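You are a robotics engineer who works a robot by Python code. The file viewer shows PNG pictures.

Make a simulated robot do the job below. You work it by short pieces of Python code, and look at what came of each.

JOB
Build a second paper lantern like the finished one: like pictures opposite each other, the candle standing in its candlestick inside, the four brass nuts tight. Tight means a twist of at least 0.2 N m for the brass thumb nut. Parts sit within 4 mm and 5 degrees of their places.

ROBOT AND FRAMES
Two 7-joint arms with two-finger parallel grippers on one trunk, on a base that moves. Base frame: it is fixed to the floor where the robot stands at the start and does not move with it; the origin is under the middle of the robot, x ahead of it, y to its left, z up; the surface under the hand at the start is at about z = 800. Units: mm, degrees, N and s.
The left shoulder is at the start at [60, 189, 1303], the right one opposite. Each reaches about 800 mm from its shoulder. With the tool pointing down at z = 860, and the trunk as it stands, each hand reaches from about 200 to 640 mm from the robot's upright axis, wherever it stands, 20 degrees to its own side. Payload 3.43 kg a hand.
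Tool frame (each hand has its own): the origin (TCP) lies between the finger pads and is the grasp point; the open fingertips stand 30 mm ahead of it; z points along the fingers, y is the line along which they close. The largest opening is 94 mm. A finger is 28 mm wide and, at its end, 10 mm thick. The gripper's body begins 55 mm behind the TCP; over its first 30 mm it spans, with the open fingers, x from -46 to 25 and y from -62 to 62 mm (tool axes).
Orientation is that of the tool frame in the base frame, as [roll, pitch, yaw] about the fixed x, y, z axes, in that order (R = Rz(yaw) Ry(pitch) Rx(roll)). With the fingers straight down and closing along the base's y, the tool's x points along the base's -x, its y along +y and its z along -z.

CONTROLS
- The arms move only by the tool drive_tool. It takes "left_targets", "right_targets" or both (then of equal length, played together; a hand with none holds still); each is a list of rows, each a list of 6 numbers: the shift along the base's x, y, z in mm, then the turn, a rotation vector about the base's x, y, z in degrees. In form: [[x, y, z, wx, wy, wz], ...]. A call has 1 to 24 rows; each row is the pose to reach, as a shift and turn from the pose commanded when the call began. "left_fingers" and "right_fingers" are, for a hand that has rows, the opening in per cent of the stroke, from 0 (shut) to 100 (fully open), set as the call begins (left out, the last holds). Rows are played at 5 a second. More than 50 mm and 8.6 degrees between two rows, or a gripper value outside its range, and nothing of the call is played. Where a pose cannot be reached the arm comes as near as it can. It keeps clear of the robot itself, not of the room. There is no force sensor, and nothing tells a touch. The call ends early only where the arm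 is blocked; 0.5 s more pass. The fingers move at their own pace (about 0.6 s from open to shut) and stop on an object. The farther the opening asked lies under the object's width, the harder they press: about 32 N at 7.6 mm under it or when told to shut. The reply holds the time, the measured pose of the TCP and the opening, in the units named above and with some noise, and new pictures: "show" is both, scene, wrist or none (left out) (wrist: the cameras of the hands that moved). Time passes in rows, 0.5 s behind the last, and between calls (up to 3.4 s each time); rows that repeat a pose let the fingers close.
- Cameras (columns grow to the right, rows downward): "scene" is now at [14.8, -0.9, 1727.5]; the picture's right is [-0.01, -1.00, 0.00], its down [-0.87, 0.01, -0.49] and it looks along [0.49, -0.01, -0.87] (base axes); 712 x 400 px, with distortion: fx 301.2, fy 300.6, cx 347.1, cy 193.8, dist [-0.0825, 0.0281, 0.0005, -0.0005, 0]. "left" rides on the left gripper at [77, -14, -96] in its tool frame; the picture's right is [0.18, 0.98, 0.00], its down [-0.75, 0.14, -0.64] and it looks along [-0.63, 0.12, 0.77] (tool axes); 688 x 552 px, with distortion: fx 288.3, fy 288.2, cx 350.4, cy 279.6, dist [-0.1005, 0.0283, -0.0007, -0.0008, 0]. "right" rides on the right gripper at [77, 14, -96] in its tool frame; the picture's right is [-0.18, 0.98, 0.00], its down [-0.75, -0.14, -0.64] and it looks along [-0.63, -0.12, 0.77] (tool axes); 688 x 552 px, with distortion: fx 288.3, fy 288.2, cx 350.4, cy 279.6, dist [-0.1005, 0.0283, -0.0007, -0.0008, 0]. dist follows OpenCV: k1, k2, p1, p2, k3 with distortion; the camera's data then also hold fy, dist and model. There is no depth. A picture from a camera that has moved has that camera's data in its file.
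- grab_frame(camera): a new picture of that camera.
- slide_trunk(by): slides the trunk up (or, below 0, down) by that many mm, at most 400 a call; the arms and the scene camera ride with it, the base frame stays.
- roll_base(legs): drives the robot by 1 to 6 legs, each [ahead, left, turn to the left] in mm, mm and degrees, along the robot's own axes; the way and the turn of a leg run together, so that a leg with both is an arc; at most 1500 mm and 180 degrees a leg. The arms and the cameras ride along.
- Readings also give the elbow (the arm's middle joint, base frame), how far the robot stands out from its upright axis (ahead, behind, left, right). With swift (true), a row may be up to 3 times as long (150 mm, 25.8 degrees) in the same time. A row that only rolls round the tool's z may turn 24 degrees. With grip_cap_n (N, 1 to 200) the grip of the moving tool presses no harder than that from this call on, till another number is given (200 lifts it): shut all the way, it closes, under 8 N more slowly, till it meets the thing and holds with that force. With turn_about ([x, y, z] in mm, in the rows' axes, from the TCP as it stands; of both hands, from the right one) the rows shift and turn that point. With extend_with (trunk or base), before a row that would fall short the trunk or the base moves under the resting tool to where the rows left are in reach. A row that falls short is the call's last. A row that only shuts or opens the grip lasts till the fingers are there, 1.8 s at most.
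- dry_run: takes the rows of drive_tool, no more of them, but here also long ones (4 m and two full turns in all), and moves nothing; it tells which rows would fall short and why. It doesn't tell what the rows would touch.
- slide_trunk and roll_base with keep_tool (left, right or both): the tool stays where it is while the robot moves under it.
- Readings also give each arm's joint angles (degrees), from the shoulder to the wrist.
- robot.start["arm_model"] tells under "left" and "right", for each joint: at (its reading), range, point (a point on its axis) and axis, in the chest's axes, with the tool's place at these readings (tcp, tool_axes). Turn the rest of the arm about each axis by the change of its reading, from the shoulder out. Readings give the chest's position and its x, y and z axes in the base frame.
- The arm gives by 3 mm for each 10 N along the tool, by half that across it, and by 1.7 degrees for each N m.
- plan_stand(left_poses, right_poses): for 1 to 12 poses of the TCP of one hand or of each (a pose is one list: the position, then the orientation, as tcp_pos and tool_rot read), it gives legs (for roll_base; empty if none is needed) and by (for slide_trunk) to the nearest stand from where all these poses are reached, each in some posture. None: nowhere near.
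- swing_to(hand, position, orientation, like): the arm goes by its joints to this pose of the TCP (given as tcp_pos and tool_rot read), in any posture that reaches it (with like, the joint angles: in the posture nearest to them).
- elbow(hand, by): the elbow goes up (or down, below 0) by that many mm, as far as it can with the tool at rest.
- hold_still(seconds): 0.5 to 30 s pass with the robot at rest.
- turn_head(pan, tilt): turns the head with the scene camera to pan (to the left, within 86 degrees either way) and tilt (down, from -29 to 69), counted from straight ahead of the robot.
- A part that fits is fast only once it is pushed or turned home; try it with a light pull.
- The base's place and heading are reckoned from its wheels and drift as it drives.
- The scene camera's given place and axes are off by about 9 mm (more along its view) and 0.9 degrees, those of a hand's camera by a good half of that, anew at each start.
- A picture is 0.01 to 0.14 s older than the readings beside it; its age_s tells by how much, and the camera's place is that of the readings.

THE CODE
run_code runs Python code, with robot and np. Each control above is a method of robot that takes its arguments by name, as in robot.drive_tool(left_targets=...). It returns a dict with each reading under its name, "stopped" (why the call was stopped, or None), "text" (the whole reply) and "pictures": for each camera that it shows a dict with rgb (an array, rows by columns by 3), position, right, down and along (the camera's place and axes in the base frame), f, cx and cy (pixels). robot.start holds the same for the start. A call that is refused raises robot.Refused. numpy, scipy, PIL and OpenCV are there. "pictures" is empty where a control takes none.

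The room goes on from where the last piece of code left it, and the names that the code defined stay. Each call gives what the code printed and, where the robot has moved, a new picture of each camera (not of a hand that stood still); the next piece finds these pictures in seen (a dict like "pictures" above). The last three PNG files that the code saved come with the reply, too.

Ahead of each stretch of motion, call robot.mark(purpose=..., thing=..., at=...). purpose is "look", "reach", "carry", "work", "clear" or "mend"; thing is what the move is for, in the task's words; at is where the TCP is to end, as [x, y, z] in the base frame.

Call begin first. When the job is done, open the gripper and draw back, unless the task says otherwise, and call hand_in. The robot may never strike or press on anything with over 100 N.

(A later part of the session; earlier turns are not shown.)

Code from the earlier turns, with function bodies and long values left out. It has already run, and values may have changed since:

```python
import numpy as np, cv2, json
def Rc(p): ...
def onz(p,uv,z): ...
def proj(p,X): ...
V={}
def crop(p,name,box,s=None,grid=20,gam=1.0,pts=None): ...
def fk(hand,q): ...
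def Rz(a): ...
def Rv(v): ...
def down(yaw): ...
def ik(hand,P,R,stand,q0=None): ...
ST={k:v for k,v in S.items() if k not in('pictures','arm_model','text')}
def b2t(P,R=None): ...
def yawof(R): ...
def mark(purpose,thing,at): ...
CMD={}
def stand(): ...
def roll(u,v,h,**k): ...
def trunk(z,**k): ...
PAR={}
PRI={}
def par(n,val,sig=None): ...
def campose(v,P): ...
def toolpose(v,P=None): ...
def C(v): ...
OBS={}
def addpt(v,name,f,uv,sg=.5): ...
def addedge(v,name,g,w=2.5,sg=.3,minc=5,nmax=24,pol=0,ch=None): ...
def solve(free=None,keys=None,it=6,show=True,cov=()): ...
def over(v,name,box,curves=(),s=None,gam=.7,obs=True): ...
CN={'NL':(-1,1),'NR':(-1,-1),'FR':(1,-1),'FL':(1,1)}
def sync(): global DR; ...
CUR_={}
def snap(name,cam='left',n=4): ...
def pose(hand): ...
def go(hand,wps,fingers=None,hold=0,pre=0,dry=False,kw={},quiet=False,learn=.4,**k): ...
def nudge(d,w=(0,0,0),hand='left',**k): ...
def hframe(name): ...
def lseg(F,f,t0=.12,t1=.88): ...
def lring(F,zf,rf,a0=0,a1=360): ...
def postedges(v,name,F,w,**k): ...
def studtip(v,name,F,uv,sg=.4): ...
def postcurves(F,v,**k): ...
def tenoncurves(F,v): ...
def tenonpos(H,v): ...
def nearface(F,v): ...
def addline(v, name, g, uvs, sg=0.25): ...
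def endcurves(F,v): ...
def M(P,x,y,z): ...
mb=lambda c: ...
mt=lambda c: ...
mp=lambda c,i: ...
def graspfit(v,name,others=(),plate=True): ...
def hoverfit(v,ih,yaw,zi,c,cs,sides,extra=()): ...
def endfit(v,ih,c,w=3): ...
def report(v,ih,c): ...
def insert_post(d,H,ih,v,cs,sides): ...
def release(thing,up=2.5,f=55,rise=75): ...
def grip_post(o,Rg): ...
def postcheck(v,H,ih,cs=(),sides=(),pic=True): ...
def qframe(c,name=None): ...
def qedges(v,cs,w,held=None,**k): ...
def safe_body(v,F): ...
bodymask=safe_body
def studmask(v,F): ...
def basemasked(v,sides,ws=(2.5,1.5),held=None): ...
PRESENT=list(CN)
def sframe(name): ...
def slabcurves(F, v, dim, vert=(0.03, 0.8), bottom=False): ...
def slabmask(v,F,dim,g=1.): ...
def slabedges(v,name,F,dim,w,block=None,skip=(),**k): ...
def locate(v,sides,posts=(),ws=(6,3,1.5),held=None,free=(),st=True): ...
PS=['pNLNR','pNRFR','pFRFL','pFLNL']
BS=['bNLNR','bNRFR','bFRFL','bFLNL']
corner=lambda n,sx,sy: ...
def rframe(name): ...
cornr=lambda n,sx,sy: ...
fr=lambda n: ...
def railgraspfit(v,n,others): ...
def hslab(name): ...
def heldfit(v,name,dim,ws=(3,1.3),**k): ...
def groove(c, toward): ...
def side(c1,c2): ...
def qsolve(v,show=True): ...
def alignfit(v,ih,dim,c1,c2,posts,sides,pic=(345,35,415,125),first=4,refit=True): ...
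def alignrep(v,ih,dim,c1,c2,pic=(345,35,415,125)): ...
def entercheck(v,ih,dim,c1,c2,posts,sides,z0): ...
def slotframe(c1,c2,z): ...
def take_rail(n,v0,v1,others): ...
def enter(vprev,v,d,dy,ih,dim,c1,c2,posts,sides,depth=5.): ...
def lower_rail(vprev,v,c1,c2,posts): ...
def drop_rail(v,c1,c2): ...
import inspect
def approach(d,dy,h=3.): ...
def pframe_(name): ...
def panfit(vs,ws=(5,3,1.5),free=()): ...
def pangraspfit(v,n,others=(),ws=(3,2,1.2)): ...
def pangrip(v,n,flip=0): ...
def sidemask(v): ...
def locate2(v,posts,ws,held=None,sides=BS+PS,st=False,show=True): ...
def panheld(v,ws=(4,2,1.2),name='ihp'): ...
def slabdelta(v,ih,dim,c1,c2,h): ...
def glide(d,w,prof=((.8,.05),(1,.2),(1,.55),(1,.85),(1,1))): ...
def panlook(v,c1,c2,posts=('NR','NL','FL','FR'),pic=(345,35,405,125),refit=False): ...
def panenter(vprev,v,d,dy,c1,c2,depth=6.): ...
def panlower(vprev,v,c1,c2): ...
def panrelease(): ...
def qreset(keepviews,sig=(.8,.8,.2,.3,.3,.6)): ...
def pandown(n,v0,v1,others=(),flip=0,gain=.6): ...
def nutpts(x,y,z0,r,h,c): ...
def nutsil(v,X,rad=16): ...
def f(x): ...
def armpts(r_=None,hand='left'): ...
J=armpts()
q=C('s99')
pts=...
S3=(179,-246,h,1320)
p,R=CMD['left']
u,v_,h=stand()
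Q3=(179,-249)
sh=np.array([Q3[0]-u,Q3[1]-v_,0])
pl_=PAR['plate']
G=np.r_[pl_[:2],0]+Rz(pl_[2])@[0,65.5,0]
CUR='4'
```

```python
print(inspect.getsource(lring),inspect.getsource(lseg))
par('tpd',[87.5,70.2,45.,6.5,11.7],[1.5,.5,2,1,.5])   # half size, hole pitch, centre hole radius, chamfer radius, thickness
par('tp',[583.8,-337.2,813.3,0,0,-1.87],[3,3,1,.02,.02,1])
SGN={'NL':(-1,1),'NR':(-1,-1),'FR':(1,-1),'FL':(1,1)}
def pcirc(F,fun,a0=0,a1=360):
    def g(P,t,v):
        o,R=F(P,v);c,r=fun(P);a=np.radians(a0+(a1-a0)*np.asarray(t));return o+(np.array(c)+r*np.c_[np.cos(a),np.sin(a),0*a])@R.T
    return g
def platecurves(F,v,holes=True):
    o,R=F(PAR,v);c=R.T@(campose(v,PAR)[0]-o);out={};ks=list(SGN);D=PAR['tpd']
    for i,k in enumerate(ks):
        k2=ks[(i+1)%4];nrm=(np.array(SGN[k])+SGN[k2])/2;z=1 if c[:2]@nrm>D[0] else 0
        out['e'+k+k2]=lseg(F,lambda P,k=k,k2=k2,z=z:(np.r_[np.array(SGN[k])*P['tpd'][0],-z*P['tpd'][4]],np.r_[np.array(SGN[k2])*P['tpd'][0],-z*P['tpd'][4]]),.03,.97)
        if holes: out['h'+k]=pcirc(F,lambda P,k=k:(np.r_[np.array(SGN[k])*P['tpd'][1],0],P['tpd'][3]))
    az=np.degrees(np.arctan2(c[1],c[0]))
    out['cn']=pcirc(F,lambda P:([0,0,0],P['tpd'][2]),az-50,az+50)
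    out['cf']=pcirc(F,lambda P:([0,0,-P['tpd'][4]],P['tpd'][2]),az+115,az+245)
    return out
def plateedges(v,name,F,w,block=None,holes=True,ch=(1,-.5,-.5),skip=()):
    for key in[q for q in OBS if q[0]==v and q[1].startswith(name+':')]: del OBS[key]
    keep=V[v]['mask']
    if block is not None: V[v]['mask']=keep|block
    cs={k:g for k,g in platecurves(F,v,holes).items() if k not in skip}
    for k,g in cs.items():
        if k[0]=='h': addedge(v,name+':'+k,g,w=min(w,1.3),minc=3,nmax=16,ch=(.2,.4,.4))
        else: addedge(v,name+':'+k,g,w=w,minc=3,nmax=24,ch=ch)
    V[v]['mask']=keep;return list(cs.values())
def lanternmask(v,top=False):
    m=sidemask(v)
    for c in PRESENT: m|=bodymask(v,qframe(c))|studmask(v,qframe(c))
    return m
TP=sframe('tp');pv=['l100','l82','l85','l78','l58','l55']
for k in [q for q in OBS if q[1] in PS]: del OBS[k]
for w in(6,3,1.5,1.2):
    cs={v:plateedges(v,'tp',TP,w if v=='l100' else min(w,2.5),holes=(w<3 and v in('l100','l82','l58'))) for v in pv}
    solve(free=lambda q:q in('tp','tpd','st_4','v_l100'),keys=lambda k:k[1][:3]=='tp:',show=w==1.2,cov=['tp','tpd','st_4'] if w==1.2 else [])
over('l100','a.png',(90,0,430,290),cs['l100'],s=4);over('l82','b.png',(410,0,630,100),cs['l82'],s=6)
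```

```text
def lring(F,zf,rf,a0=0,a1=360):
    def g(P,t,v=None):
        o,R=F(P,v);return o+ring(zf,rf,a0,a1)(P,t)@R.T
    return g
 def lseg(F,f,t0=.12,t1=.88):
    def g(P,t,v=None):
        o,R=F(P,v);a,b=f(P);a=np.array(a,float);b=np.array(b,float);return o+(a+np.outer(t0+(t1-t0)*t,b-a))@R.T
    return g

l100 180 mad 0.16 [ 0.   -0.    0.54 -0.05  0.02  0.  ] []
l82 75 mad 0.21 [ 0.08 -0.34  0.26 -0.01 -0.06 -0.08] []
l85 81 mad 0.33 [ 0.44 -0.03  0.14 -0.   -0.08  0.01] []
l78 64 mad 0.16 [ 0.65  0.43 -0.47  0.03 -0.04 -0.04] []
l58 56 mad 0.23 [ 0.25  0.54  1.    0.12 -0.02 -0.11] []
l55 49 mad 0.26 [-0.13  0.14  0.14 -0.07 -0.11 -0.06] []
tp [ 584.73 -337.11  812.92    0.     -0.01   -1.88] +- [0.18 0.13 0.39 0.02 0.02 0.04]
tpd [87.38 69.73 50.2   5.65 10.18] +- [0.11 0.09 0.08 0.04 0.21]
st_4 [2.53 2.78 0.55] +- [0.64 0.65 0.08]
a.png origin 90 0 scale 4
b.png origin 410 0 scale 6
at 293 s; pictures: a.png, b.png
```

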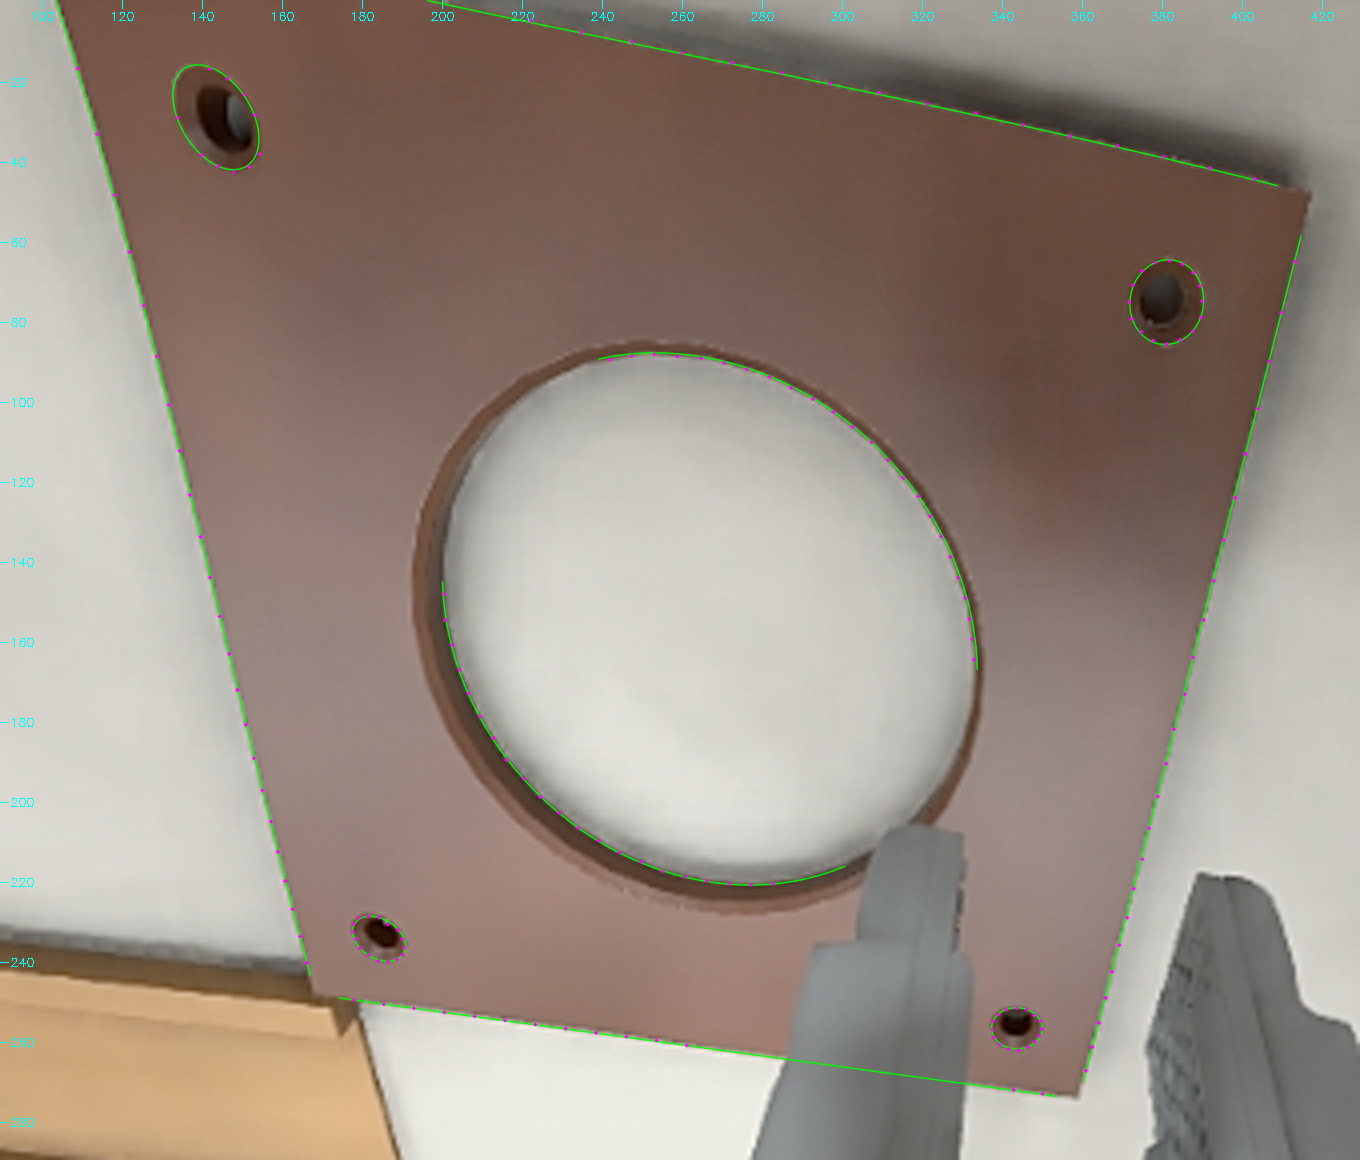

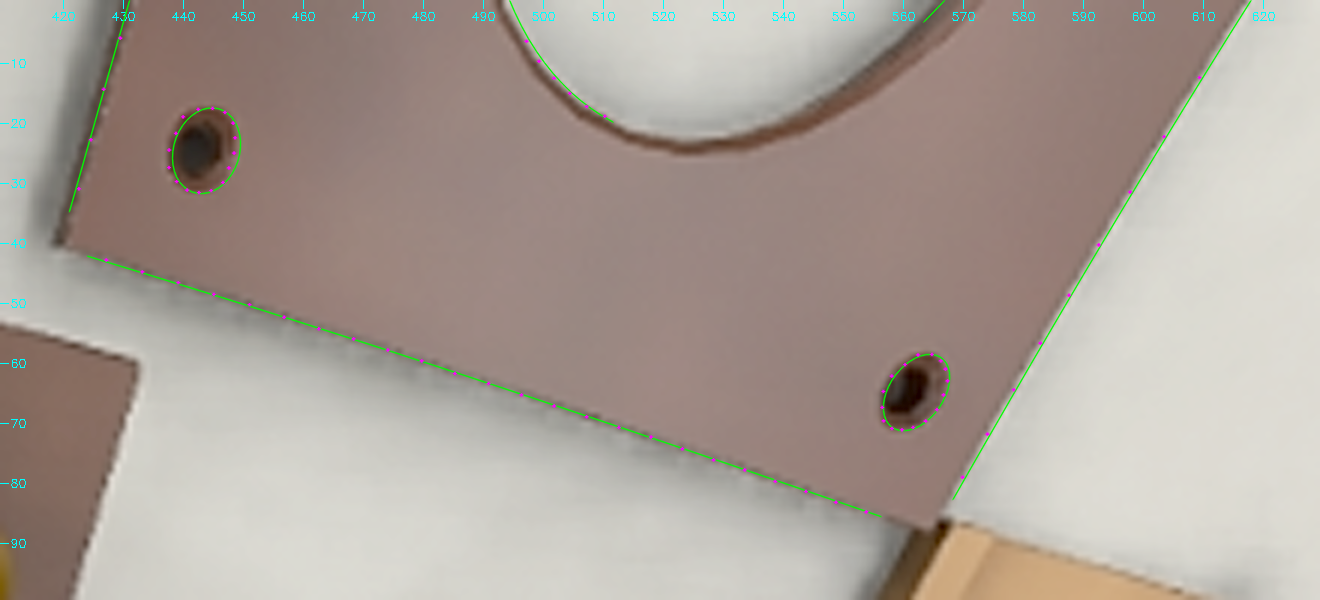

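```python
par('tpd',[87.9,70.1,50.4,5.7,10.],[.3,.05,.5,.3,.1]);PAR['tp'][2]=PRI['tp'][2]=811.9
solve(free=lambda q:q in('tp','tpd','st_4','v_l100'),keys=lambda k:k[1][:3]=='tp:',show=False,cov=['tp','tpd','st_4']);sync()
a=PAR['tp'];G=a[:3]+Rz(a[5])@[0,68.2,0];G[2]=833.6
p,R=toolpose('l100');print(p,G,pose('left')[0])
pc,Rc_=CMD['left']
go('left',[(pc+(G-p),down(a[5])@R.T@Rc_)],fingers=64,step=24,learn=0)
snap('l101')
for w in(6,3,1.3):
    cs=plateedges('l101','tp',TP,w,holes=w<2)
    solve(free=lambda q:q=='v_l101',keys=lambda k:k[0]=='l101',show=w<2)
p,R=toolpose('l101');print(p,'plate in tool',R.T@(a[:3]-p),yawof(R),np.degrees(R[:2,2]))
over('l101','a.png',(0,0,520,360),cs,s=2)
```

```text
tp [ 585.21 -336.69  811.69    0.     -0.01   -1.86] +- [0.13 0.08 0.28 0.02 0.02 0.04]
tpd [87.75 70.05 50.39  5.68  9.97] +- [0.07 0.04 0.06 0.04 0.09]
st_4 [2.74 3.31 0.57] +- [0.64 0.64 0.08]
[ 586.06 -271.64  921.21] [ 587.42 -268.53  833.6 ] [ 585.42 -271.47  920.97]
left t=294.9 pos [ 586.5  -268.89  836.  ] yaw -1.82 zaxis [ 0.01 -0.03] w 59.8 q [20.0, 69.0, 33.0, 94.3, 0.2, -16.4, 23.0] chest z 1319.3
   off cmd [-0.28 -0.54  2.64] [-0.09  0.    0.04]
l101 112 mad 0.16 [ 0.64  0.43 -0.62 -0.05  0.   -0.04] []
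[ 587.69 -269.27  835.5 ] plate in tool [  0.37 -67.43  23.9 ] -1.8035552670157322 [ 0.02 -0.09]
a.png origin 0 0 scale 2
at 295 s; pictures: scene, left, a.png
```

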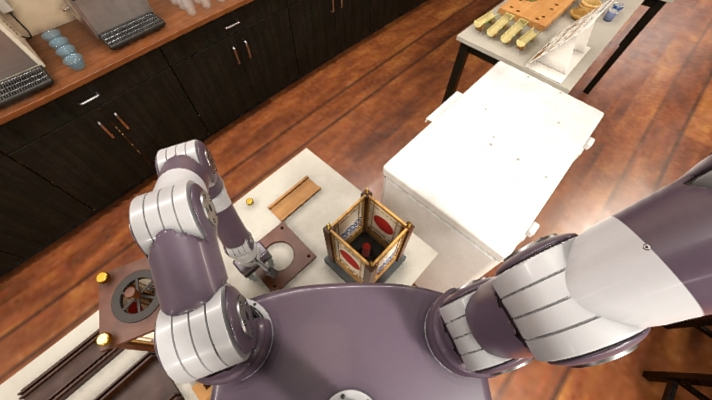

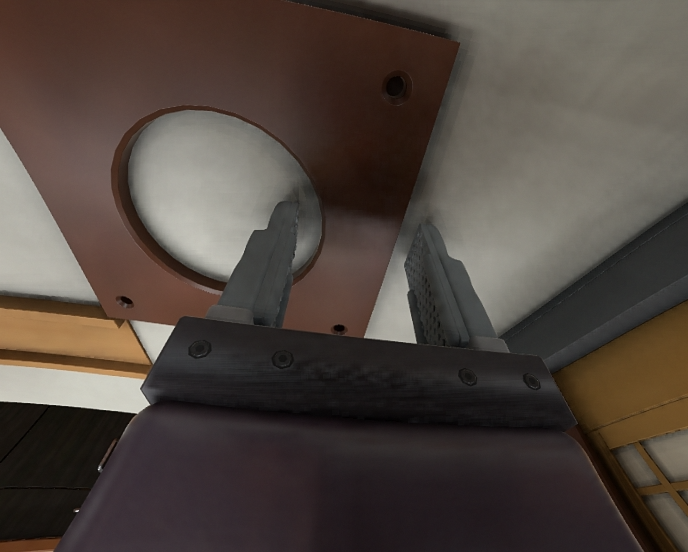

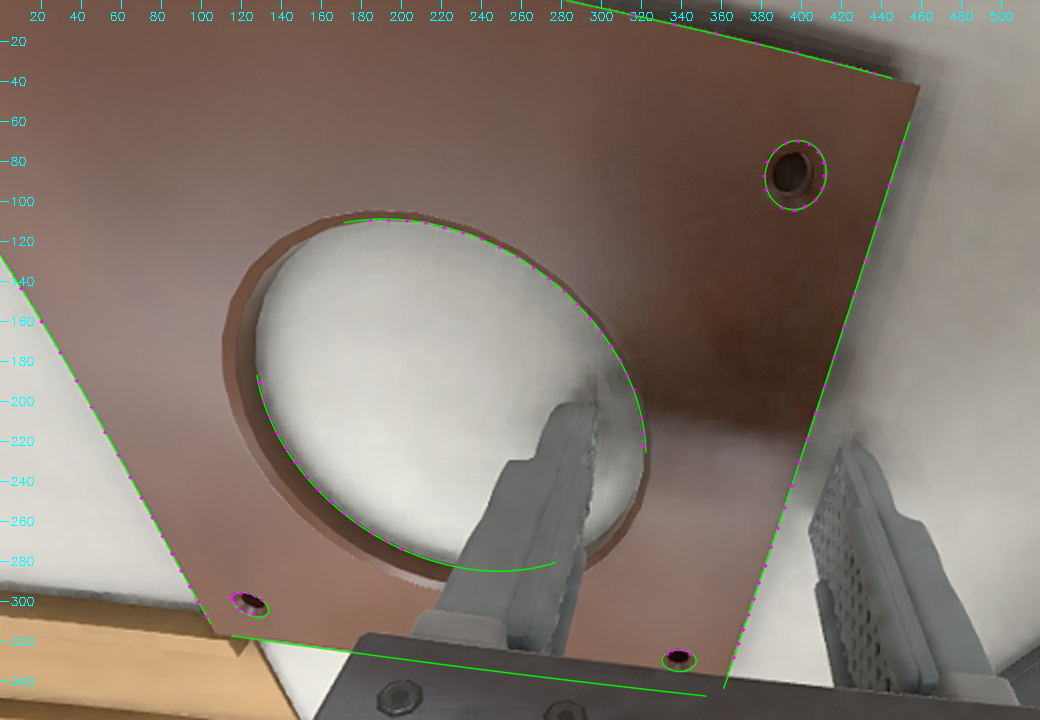

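```python
nudge([0,.5,-2.8],n=1,quiet=True)
go('left',[],fingers=0,hold=1,kw=dict(grip_cap_n=200),learn=0,quiet=True);print('width',ST['left_width'],pose('left')[0])
snap('l102')
for w in(4,1.3):
    cs=plateedges('l102','tp',TP,w,holes=w<2)
    solve(free=lambda q:q=='v_l102',keys=lambda k:k[0]=='l102',show=w<2)
p,R=toolpose('l102');o=R.T@(PAR['tp'][:3]-p);print(p,'plate in tool',o,yawof(R),np.degrees(R[:2,2]))
over('l102','a.png',(0,0,520,360),cs,s=2)
```

```text
width 39.0 [ 586.58 -269.11  833.29]
l102 96 mad 0.15 [ 0.72  1.03 -1.05  0.02  0.   -0.09] []
[ 587.59 -268.95  832.72] plate in tool [  0.23 -67.81  20.94] -1.8323359700450594 [0.04 0.07]
a.png origin 0 0 scale 2
at 297 s; pictures: scene, left, a.png
```

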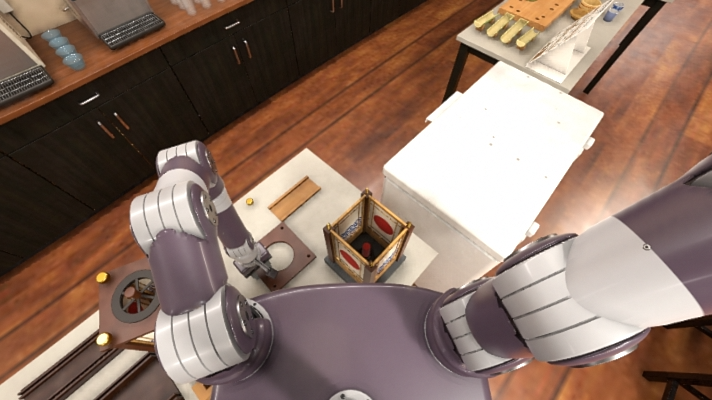

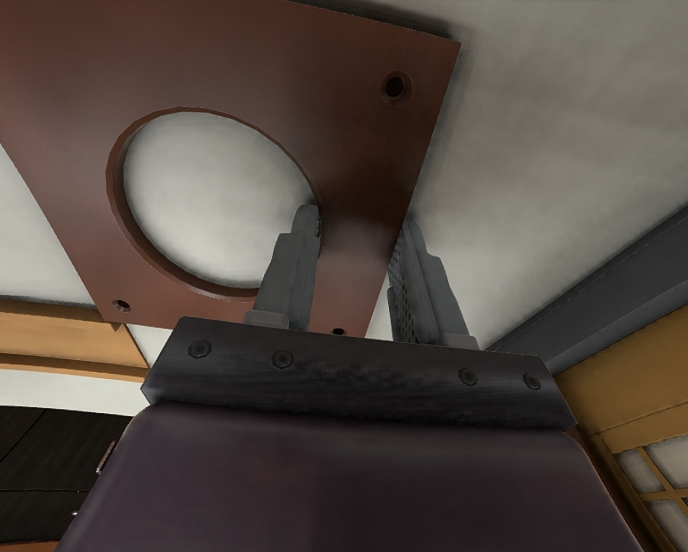

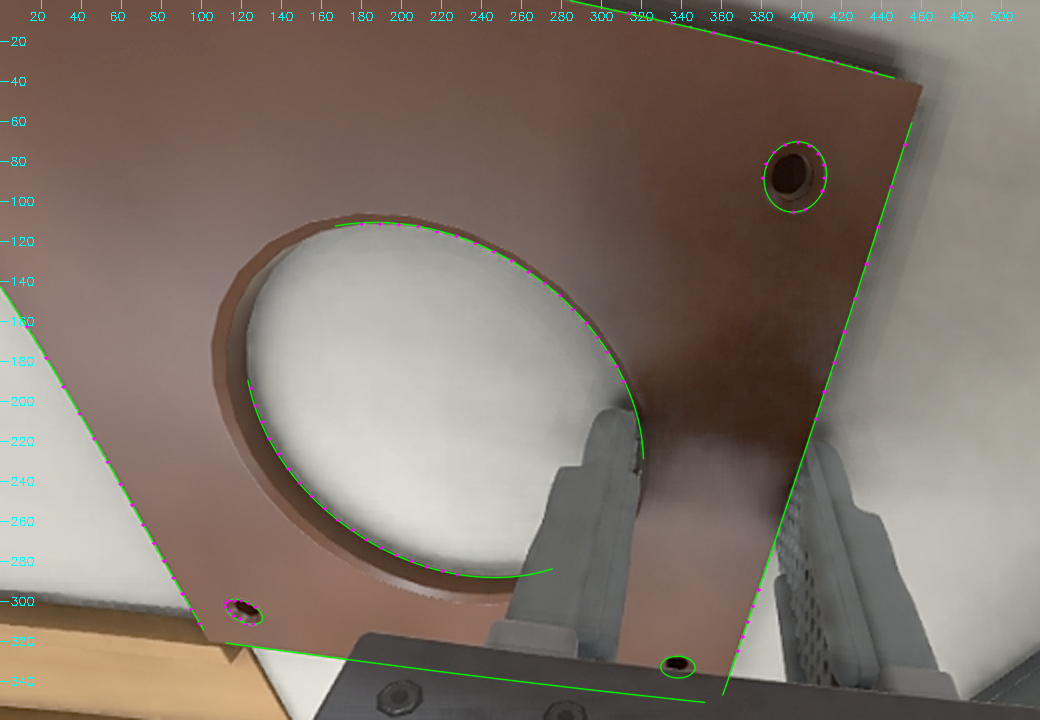

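```python
bc=PAR['base'];TG=np.r_[bc[:2],0]+Rz(bc[2])@[0,67.8,0]
mark('carry','top plate',[TG[0],TG[1],1098])
nudge([0,0,60],step=20,quiet=True);print(ST['left_width'])
snap('l103')
def hplate(name):
    def F(P,v):
        p,R=toolpose(v,P);a=P[name];return p+R@a[:3],R@Rv(a[3:])@np.diag([-1.,1,-1])
    return F
HP=hplate('iht');par('iht',[o[0],o[1],o[2],0,0,0],[1,1,3,3,2,1])
def plateheld(v,ws=(6,3,1.3),show=True,skip=()):
    for w in ws:
        cs=plateedges(v,'iht',HP,w,holes=w<3.5,skip=skip)
        solve(free=lambda q:q=='iht',keys=lambda k:k[0]==v and k[1][:3]=='iht',show=show and w<2,cov=['iht'] if w<2 and show else [])
    return cs
cs=plateheld('l103');over('l103','a.png',(0,0,520,360),cs,s=2)
```

```text
39.0
l103 92 mad 0.15 [0. 0. 0. 0. 0. 0.] []
iht [  0.17 -67.81  20.98   0.12   0.03   0.01] +- [0.04 0.06 0.07 0.08 0.08 0.03]
a.png origin 0 0 scale 2
at 298 s; pictures: scene, left, a.png
```

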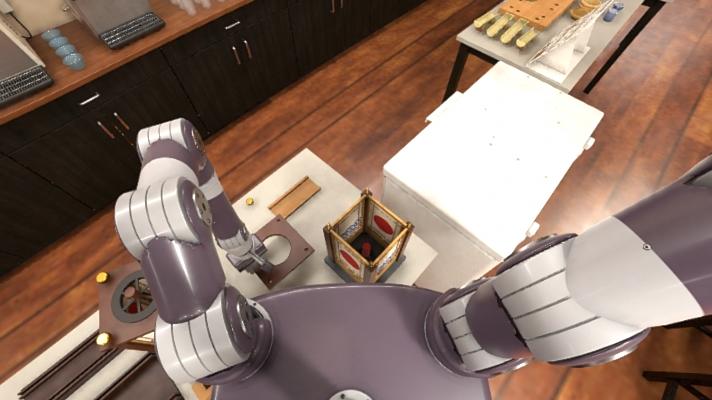

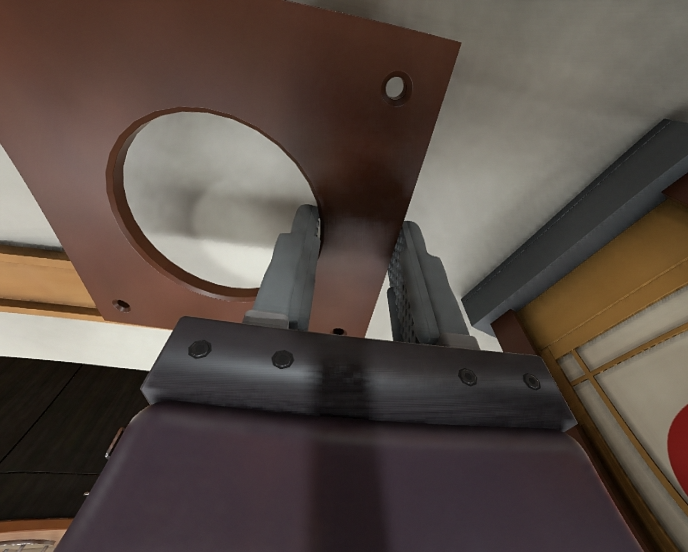

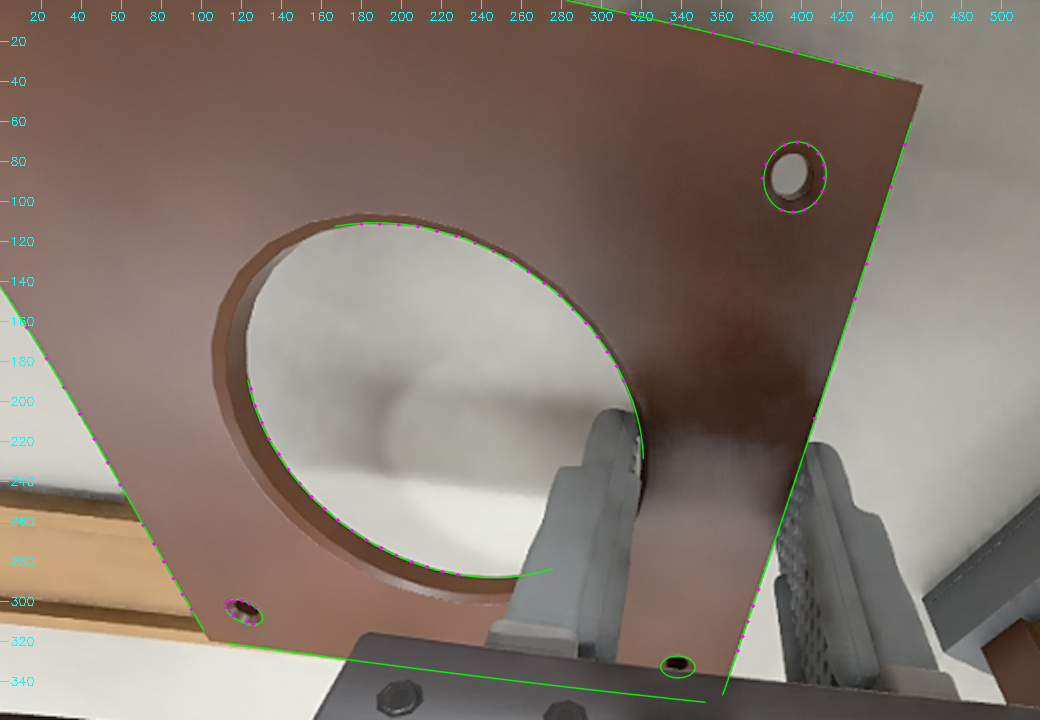

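```python
def stud(c,h=None):
    o,R=qframe(c)(PAR);return o+R[:,2]*(PAR['studl'][0] if h is None else h)
ctr=np.mean([stud(c) for c in CN],0);print(ctr,[stud(c)-ctr for c in CN])
p,R=CMD['left'];Rt_=down(PAR['base'][2]);T_=ctr+[0,0,10+6]-Rt_@PAR['iht'][:3];print(T_)
go('left',[((p[0]-3,p[1],1148),R),(T_+[14,12,18],Rt_),(T_,Rt_)],step=36,blend=35)
snap('l104');cs=plateheld('l104',ws=(3,1.3))
tipc=lambda c,r=2.0:(lambda P,t,v:stud(c)+r*np.c_[np.cos(2*np.pi*t),np.sin(2*np.pi*t),0*t])
over('l104','a.png',(370,60,425,115),[tipc('NL')],s=16,obs=False);crop(V['l104'],'b.png',(370,60,425,115),16,grid=10,gam=.7)
over('l104','c.png',(0,0,688,400),cs+[CUR_[k] for k in BS],s=2,obs=False)
```

```text
[ 369.99 -519.12 1088.97] [array([-69.92,  70.47,   0.19]), array([-70.11, -69.74,   0.09]), array([ 70.35, -70.31,  -0.27]), array([69.67, 69.58, -0.01])]
[ 370.28 -451.31 1125.95]
left t=302.1 pos [ 369.26 -453.51 1128.67] yaw -0.35 zaxis [0.11 0.26] w 39.0 q [-42.3, 16.6, 20.3, 123.4, -0.1, 19.9, 87.2] chest z 1318.3
   off cmd [-1.02 -2.2   2.72] [ 0.26 -0.11 -0.25]
l104 86 mad 0.22 [0. 0. 0. 0. 0. 0.] [('iht:cf', 0.7)]
iht [ -0.01 -67.87  20.89  -0.16  -0.09  -0.03] +- [0.04 0.06 0.08 0.09 0.08 0.03]
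a.png origin 370 60 scale 16
b.png origin 370 60 scale 16
c.png origin 0 0 scale 2
at 302 s; pictures: scene, left, a.png, b.png, c.png
```

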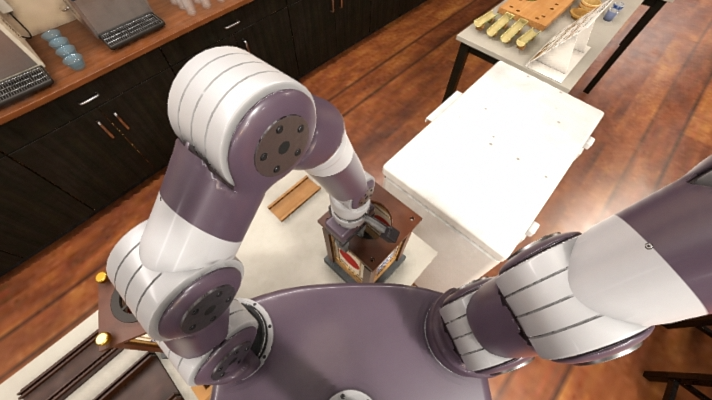

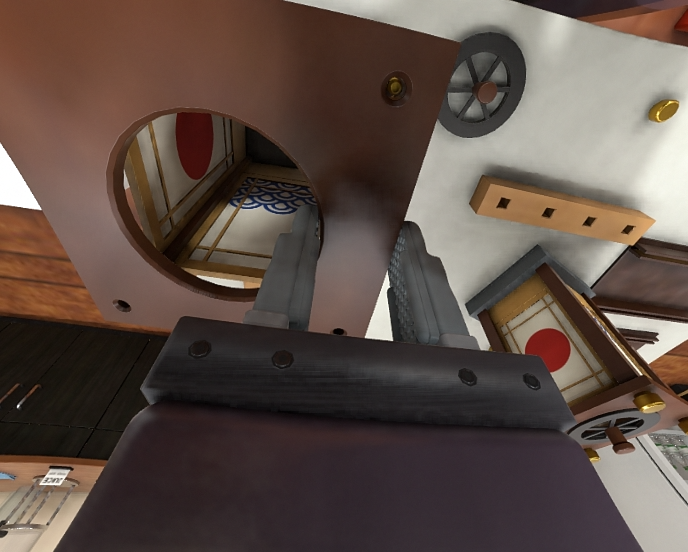

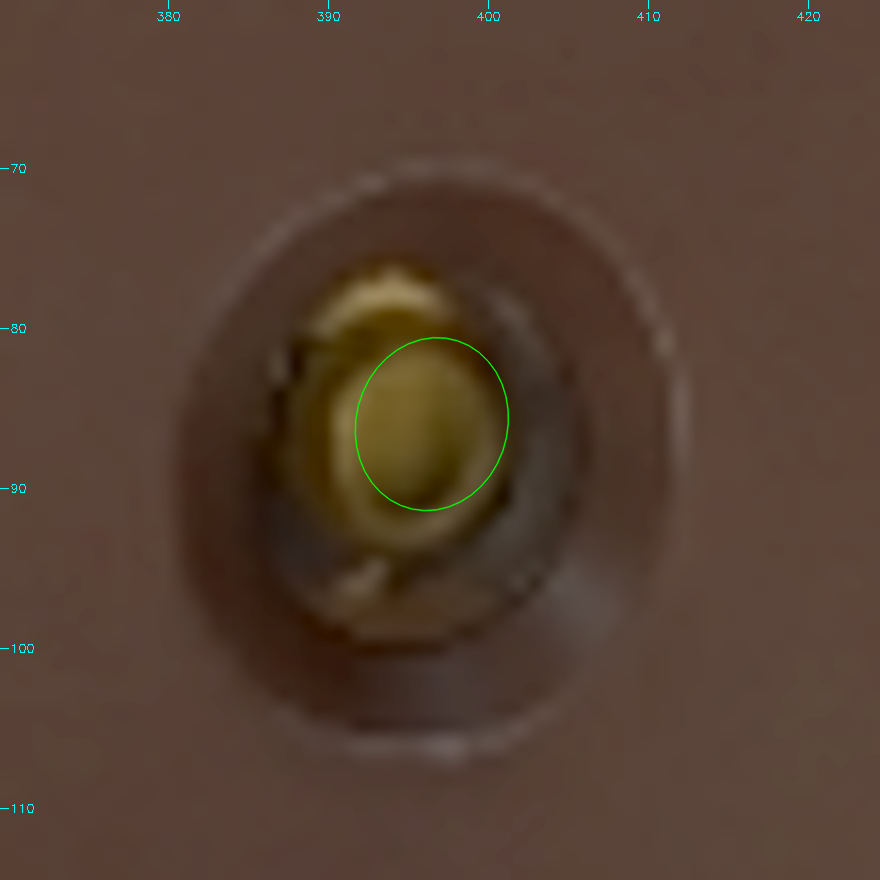

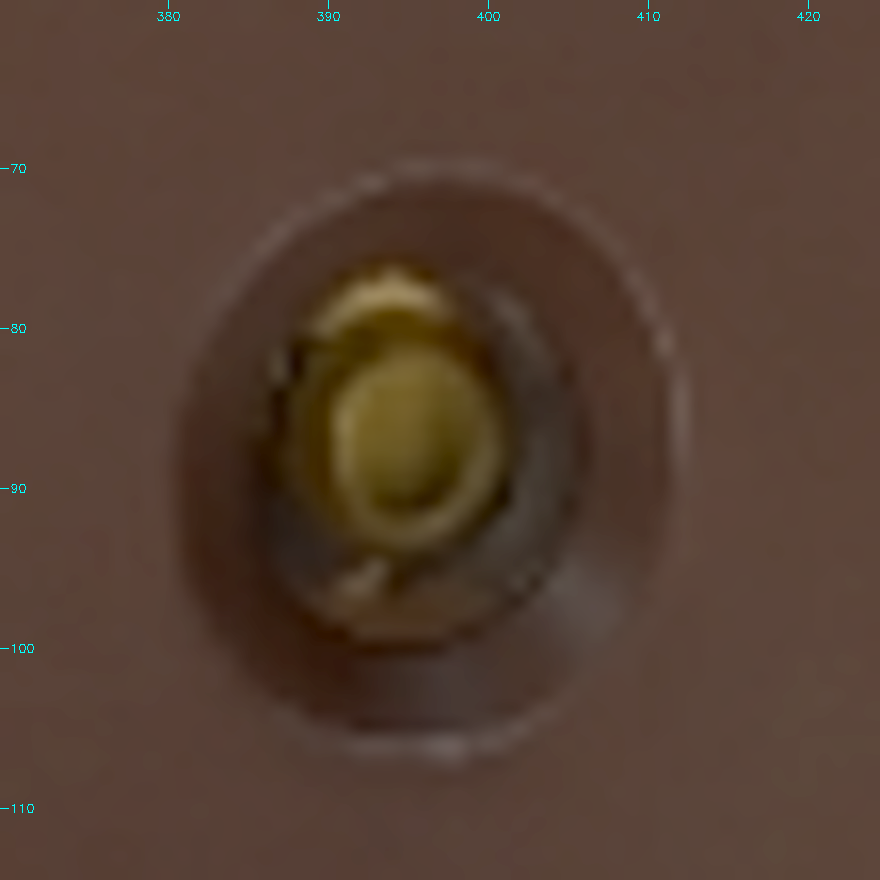

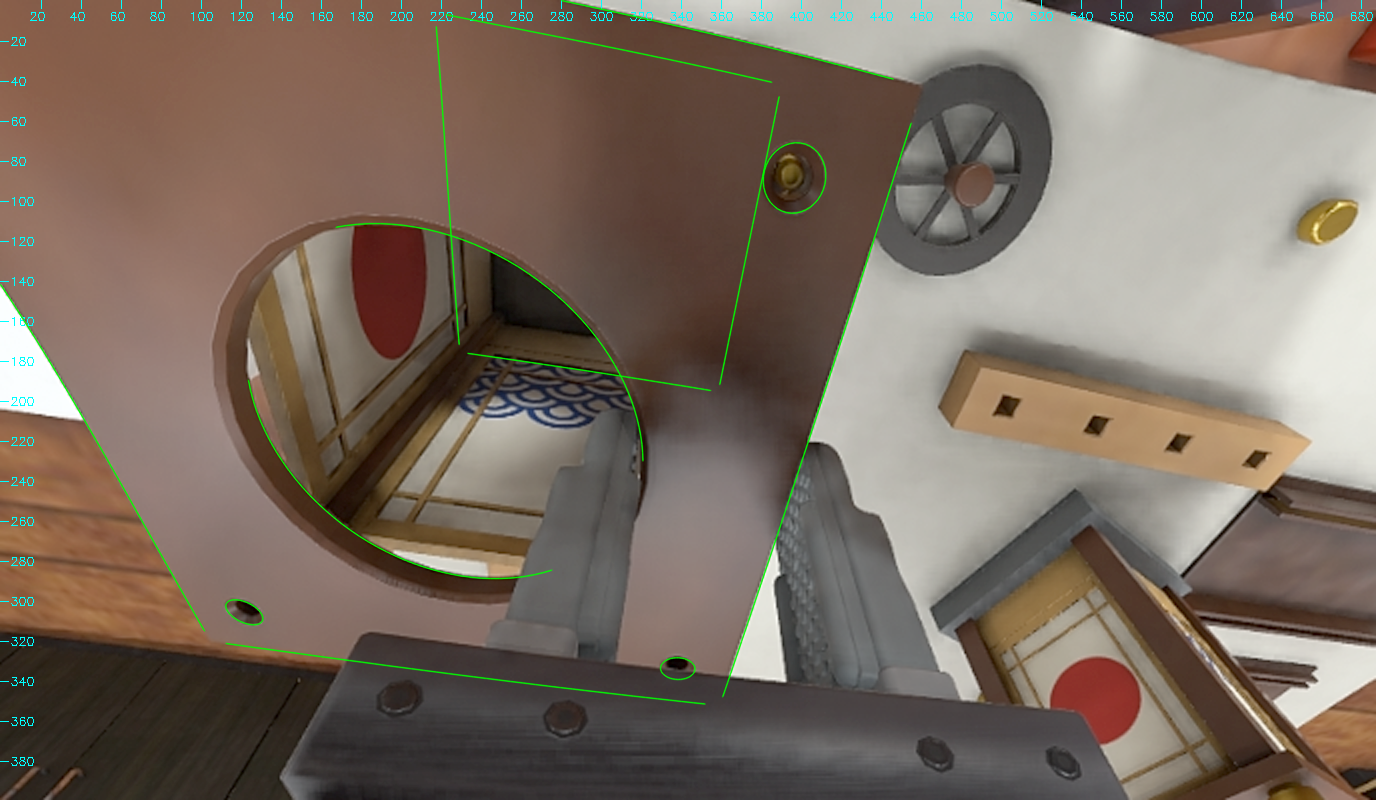

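```python
q=C('l104');print(onz(q,(481,62),815) if True else 0,[onz(q,uv,826).round(1) for uv in((483,176),(655,220),(633,244),(478,214))])
par('rack',[435,-89,-0.3,152,25,826],[4,4,1,5,3,2])
par('lid',[305,-310,59.2,814.,38.],[5,5,1,4,1]);par('knob',[11.4,840.],[.5,4])
def RKF(P,v=None): a=P['rack'];return np.array([a[0],a[1],a[5]]),Rz(a[2])
def LF(P,v=None): a=P['lid'];return np.array([a[0],a[1],a[3]]),np.eye(3)
RK={'rk%d'%i:lseg(RKF,lambda P,a=a,b=b:([a[0]*P['rack'][4],a[1]*P['rack'][3],0],[b[0]*P['rack'][4],b[1]*P['rack'][3],0]),.06,.94) for i,(a,b) in enumerate([((-1,-1),(-1,1)),((1,-1),(1,1)),((-1,-1),(1,-1)),((-1,1),(1,1))])}
def lidcurves(v,F=LF):
    o,R=F(PAR,v);c=R.T@(campose(v,PAR)[0]-o);az=np.degrees(np.arctan2(c[1],c[0]))
    return {'lo':pcirc(F,lambda P:([0,0,0],P['lid'][2]),az+95,az+265),'li':pcirc(F,lambda P:([0,0,0],P['lid'][4]),az-70,az+70),'kn':pcirc(F,lambda P:([0,0,P['knob'][1]-P['lid'][3]],P['knob'][0]),az+100,az+260)}
over('l99','a.png',(430,20,688,280),list(RK.values())+list(lidcurves('l99').values()),s=4,obs=False)
over('l70','b.png',(470,40,660,220),list(RK.values())+list(lidcurves('l70').values()),s=5,obs=False)
crop(V['s0'],'c.png',(390,220,450,275),14,grid=10)
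```

```text
[ 275.61 -312.23  815.  ] [array([ 404.4, -254. ,  826. ]), array([413.4,  78.7, 826. ]), array([462.6,  80.1, 826. ]), array([ 463.2, -234.3,  826. ])]
a.png origin 430 20 scale 4
b.png origin 470 40 scale 5
c.png origin 390 220 scale 14
at 302 s; pictures: a.png, b.png, c.png
```

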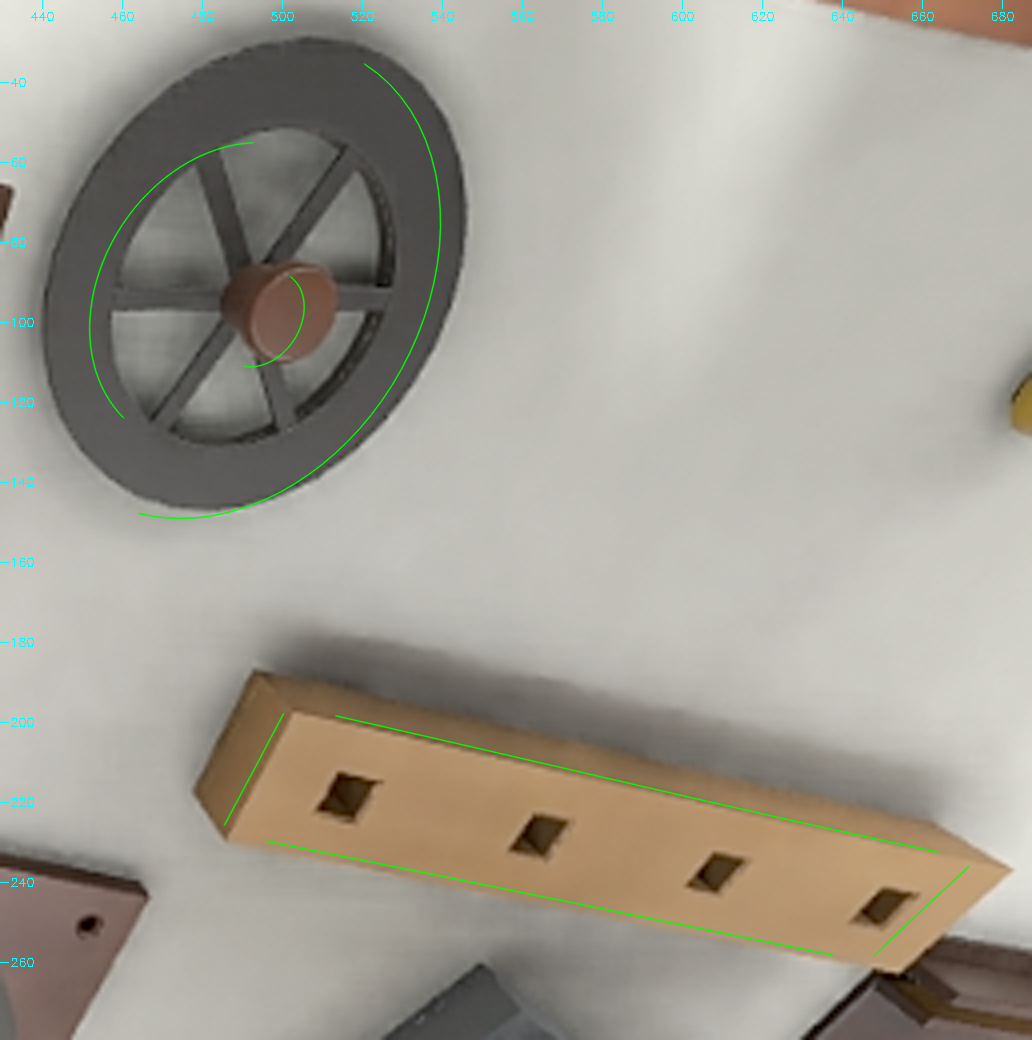

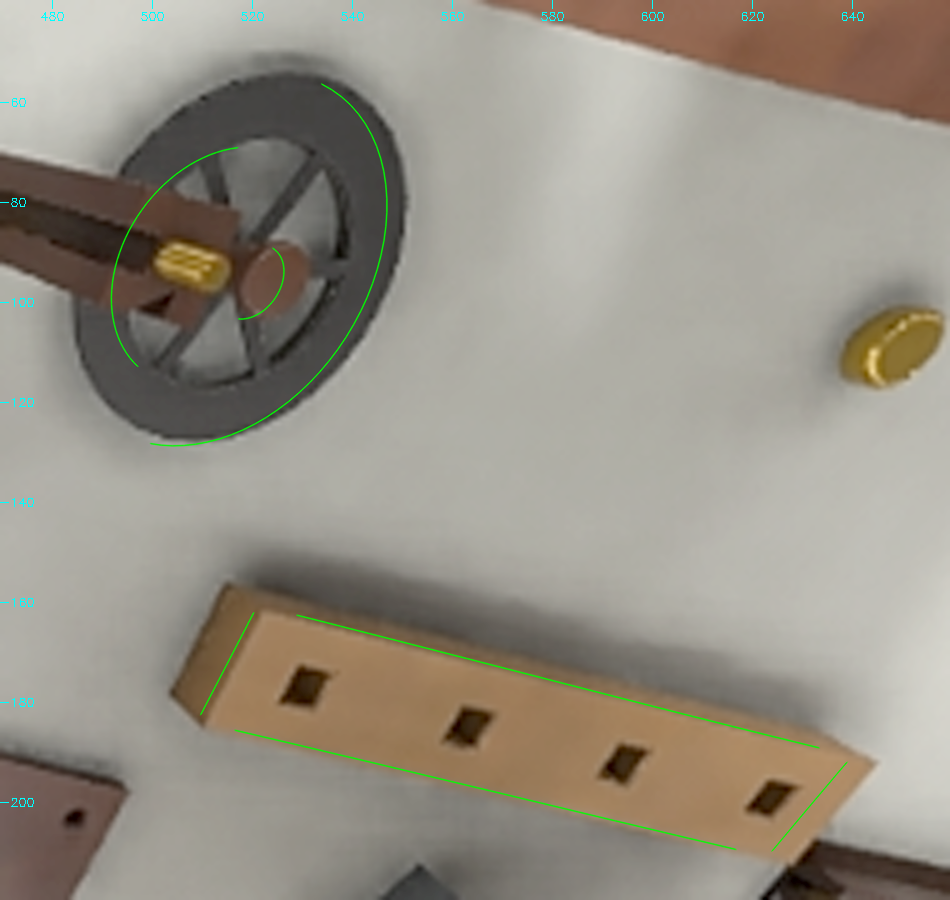

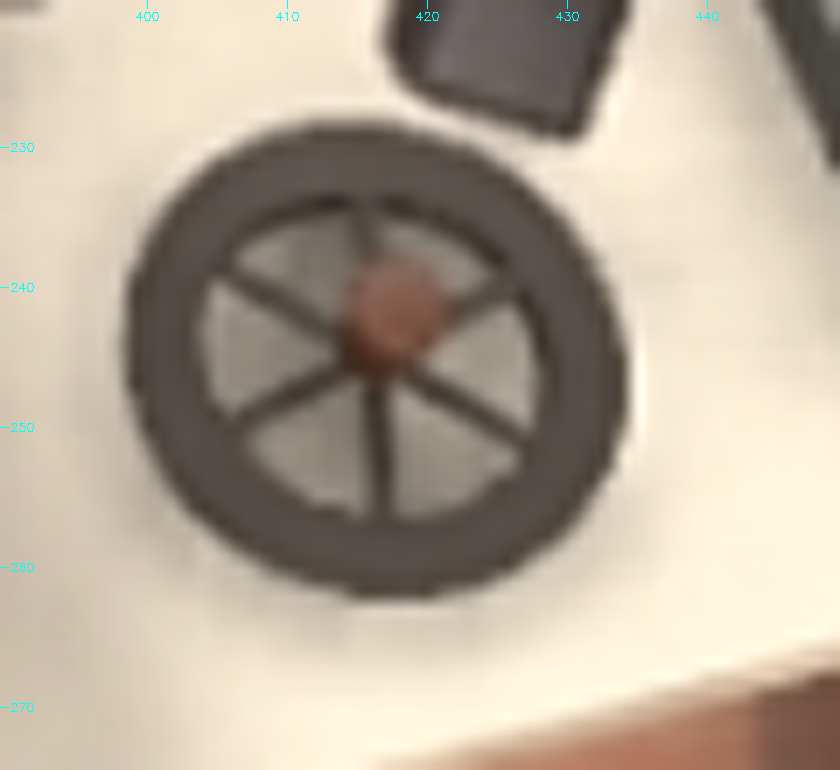

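```python
PAR['lid'][:2]=PRI['lid'][:2]=[302.5,-304];PAR['rack'][:]=PRI['rack'][:]=[435.5,-80,-.3,160,25,826]
def lidcurves(v,F=LF):
    o,R=F(PAR,v);c=R.T@(campose(v,PAR)[0]-o);az=np.degrees(np.arctan2(c[1],c[0]))
    return {'lo':pcirc(F,lambda P:([0,0,0],P['lid'][2]),az+95,az+265),'lo2':pcirc(F,lambda P:([0,0,-3],P['lid'][2]),az-80,az+80),'li':pcirc(F,lambda P:([0,0,0],P['lid'][4]),az-70,az+70),'kn':pcirc(F,lambda P:([0,0,P['knob'][1]-P['lid'][3]],P['knob'][0]),az+100,az+260)}
def landmarks(v,w,block=None):
    keep=V[v]['mask'];V[v]['mask']=keep|lanternmask(v)|(block if block is not None else 0)
    cs={**RK,**lidcurves(v)}
    for k,g in cs.items(): addedge(v,'L'+k,g,w=w,minc=4,nmax=20)
    V[v]['mask']=keep;return list(cs.values())
locate2('l99',CN,(3,1.5),sides=BS)
lv=['l99','l98','l97','l93','l92','l70','l74','l64','l62','l67','l44']
def platemask(v,F):
    o,R=F(PAR,v);a=PAR['tpd'][0]+2;X=np.array([o+R@[x,y,z] for x in np.linspace(-a,a,15) for y in np.linspace(-a,a,15) for z in(0,-10)])
    q=C(v);c=(X-q['position'])@Rc(q);X=X[c[:,2]>.5*np.linalg.norm(c,axis=1)];m=np.zeros(V[v]['rgb'].shape[:2],np.uint8)
    cv2.fillConvexPoly(m,cv2.convexHull(proj(q,X).round().astype(np.int32)),1);return cv2.dilate(m,np.ones((3,3),np.uint8))
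for w in(5,3,1.3):
    cs={v:landmarks(v,w) for v in lv}
    solve(free=lambda q:q in('rack','lid','knob'),keys=lambda k:k[1][0]=='L' and k[0] in lv,show=w<2,cov=['rack','lid','knob'] if w<2 else [])
addpt('l104','studNL',lambda P,*a:stud('NL'),(395.3,87.2))
for w in(3,1.3):
    c104=landmarks('l104',w,platemask('l104',HP))
    solve(free=lambda q:q in('v_l104','st_4'),keys=lambda k:k[0]=='l104' and k[1][:3]!='iht',show=w<2,cov=['v_l104','st_4'] if w<2 else [])
def platerep(v):
    o,R=HP(PAR,v);E=np.array([o+R@np.r_[np.array(SGN[c])*PAR['tpd'][1],-10]-stud(c) for c in CN])
    for c,e in zip(CN,E): print(c,e)
    r=np.array([stud(c)-ctr for c in CN]);yaw=np.degrees(np.sum(r[:,0]*E[:,1]-r[:,1]*E[:,0])/np.sum(r[:,:2]**2));print('mean',E.mean(0),'yaw',yaw,'tilt',np.degrees(R[:2,2]));return E.mean(0),yaw,R
e,yw,Rp=platerep('l104')
over('l104','a.png',(430,20,688,280),c104,s=4)
```

```text
l99 287 mad 0.28 [ 0.14  0.53 -0.06 -0.02 -0.04 -0.04] [('QNL:t5', -1.0), ('QNL:v1', -1.1), ('QNL:v6', 0.0), ('QNL:v2', -0.5), ('QNL:v5', 1.1), ('QNR:v7', -0.2), ('QNR:v10', -1.0), ('QFR:v1', 1.0), ('QFR:v11', 0.6), ('QFR:v2', -1.3), ('QFR:v10', 0.8), ('QFL:v1', -0.7), ('QFL:v2', 0.8)]
l99 141 mad 0.12 [ 0.14  0.53 -0.06 -0.02 -0.04 -0.04] []
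l98 143 mad 0.10 [-0.34  1.36 -0.06 -0.    0.01 -0.01] []
l97 130 mad 0.23 [-0.89  0.    0.11  0.02 -0.01  0.1 ] []
l93 127 mad 0.20 [-0.77 -0.78 -0.1  -0.05  0.07  0.01] []
l92 127 mad 0.08 [-0.08  0.62  0.41 -0.01 -0.03  0.  ] []
l70 103 mad 0.13 [-0.09 -0.87  0.32 -0.06 -0.01 -0.04] []
l74 101 mad 0.22 [-0.16  0.04  0.16  0.02  0.02  0.01] []
l64 51 mad 0.19 [ 0.   -0.37 -0.91 -0.05  0.   -0.  ] []
l62 79 mad 0.30 [-0.91 -0.95 -0.19 -0.07  0.06  0.01] [('Lrk3', -0.9)]
l67 12 mad 0.19 [ 0.46  0.33 -0.08 -0.02 -0.06 -0.01] []
l44 95 mad 0.73 [ 0.55 -0.12  0.9  -0.03 -0.02  0.09] [('Lrk0', -1.0), ('Lrk1', -0.8), ('Llo2', 1.0), ('Lli', 1.0)]
rack [433.07 -89.96  -0.08 154.7   24.91 837.63] +- [0.12 0.3  0.04 0.12 0.06 0.32]
lid [ 302.81 -301.09   58.87  810.69   39.74] +- [0.05 0.14 0.05 0.26 0.07]
knob [ 11.22 840.26] +- [0.16 0.46]
l104 118 mad 0.08 [-0.    0.   -0.2  -0.03  0.02  0.  ] []
v_l104 [-0.    0.   -0.2  -0.03  0.02  0.  ] +- [0.55 0.55 0.36 0.03 0.04 0.06]
st_4 [2.34 3.83 0.63] +- [0.58 0.57 0.07]
NL [-1.01 -2.22  8.74]
NR [-1.49 -2.11  7.94]
FR [-1.85 -2.2   8.78]
FL [-0.51 -1.99  9.41]
mean [-1.21 -2.13  8.72] yaw -0.17125105333083376 tilt [-0.19 -0.36]
a.png origin 430 20 scale 4
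at 302 s; pictures: a.png
```

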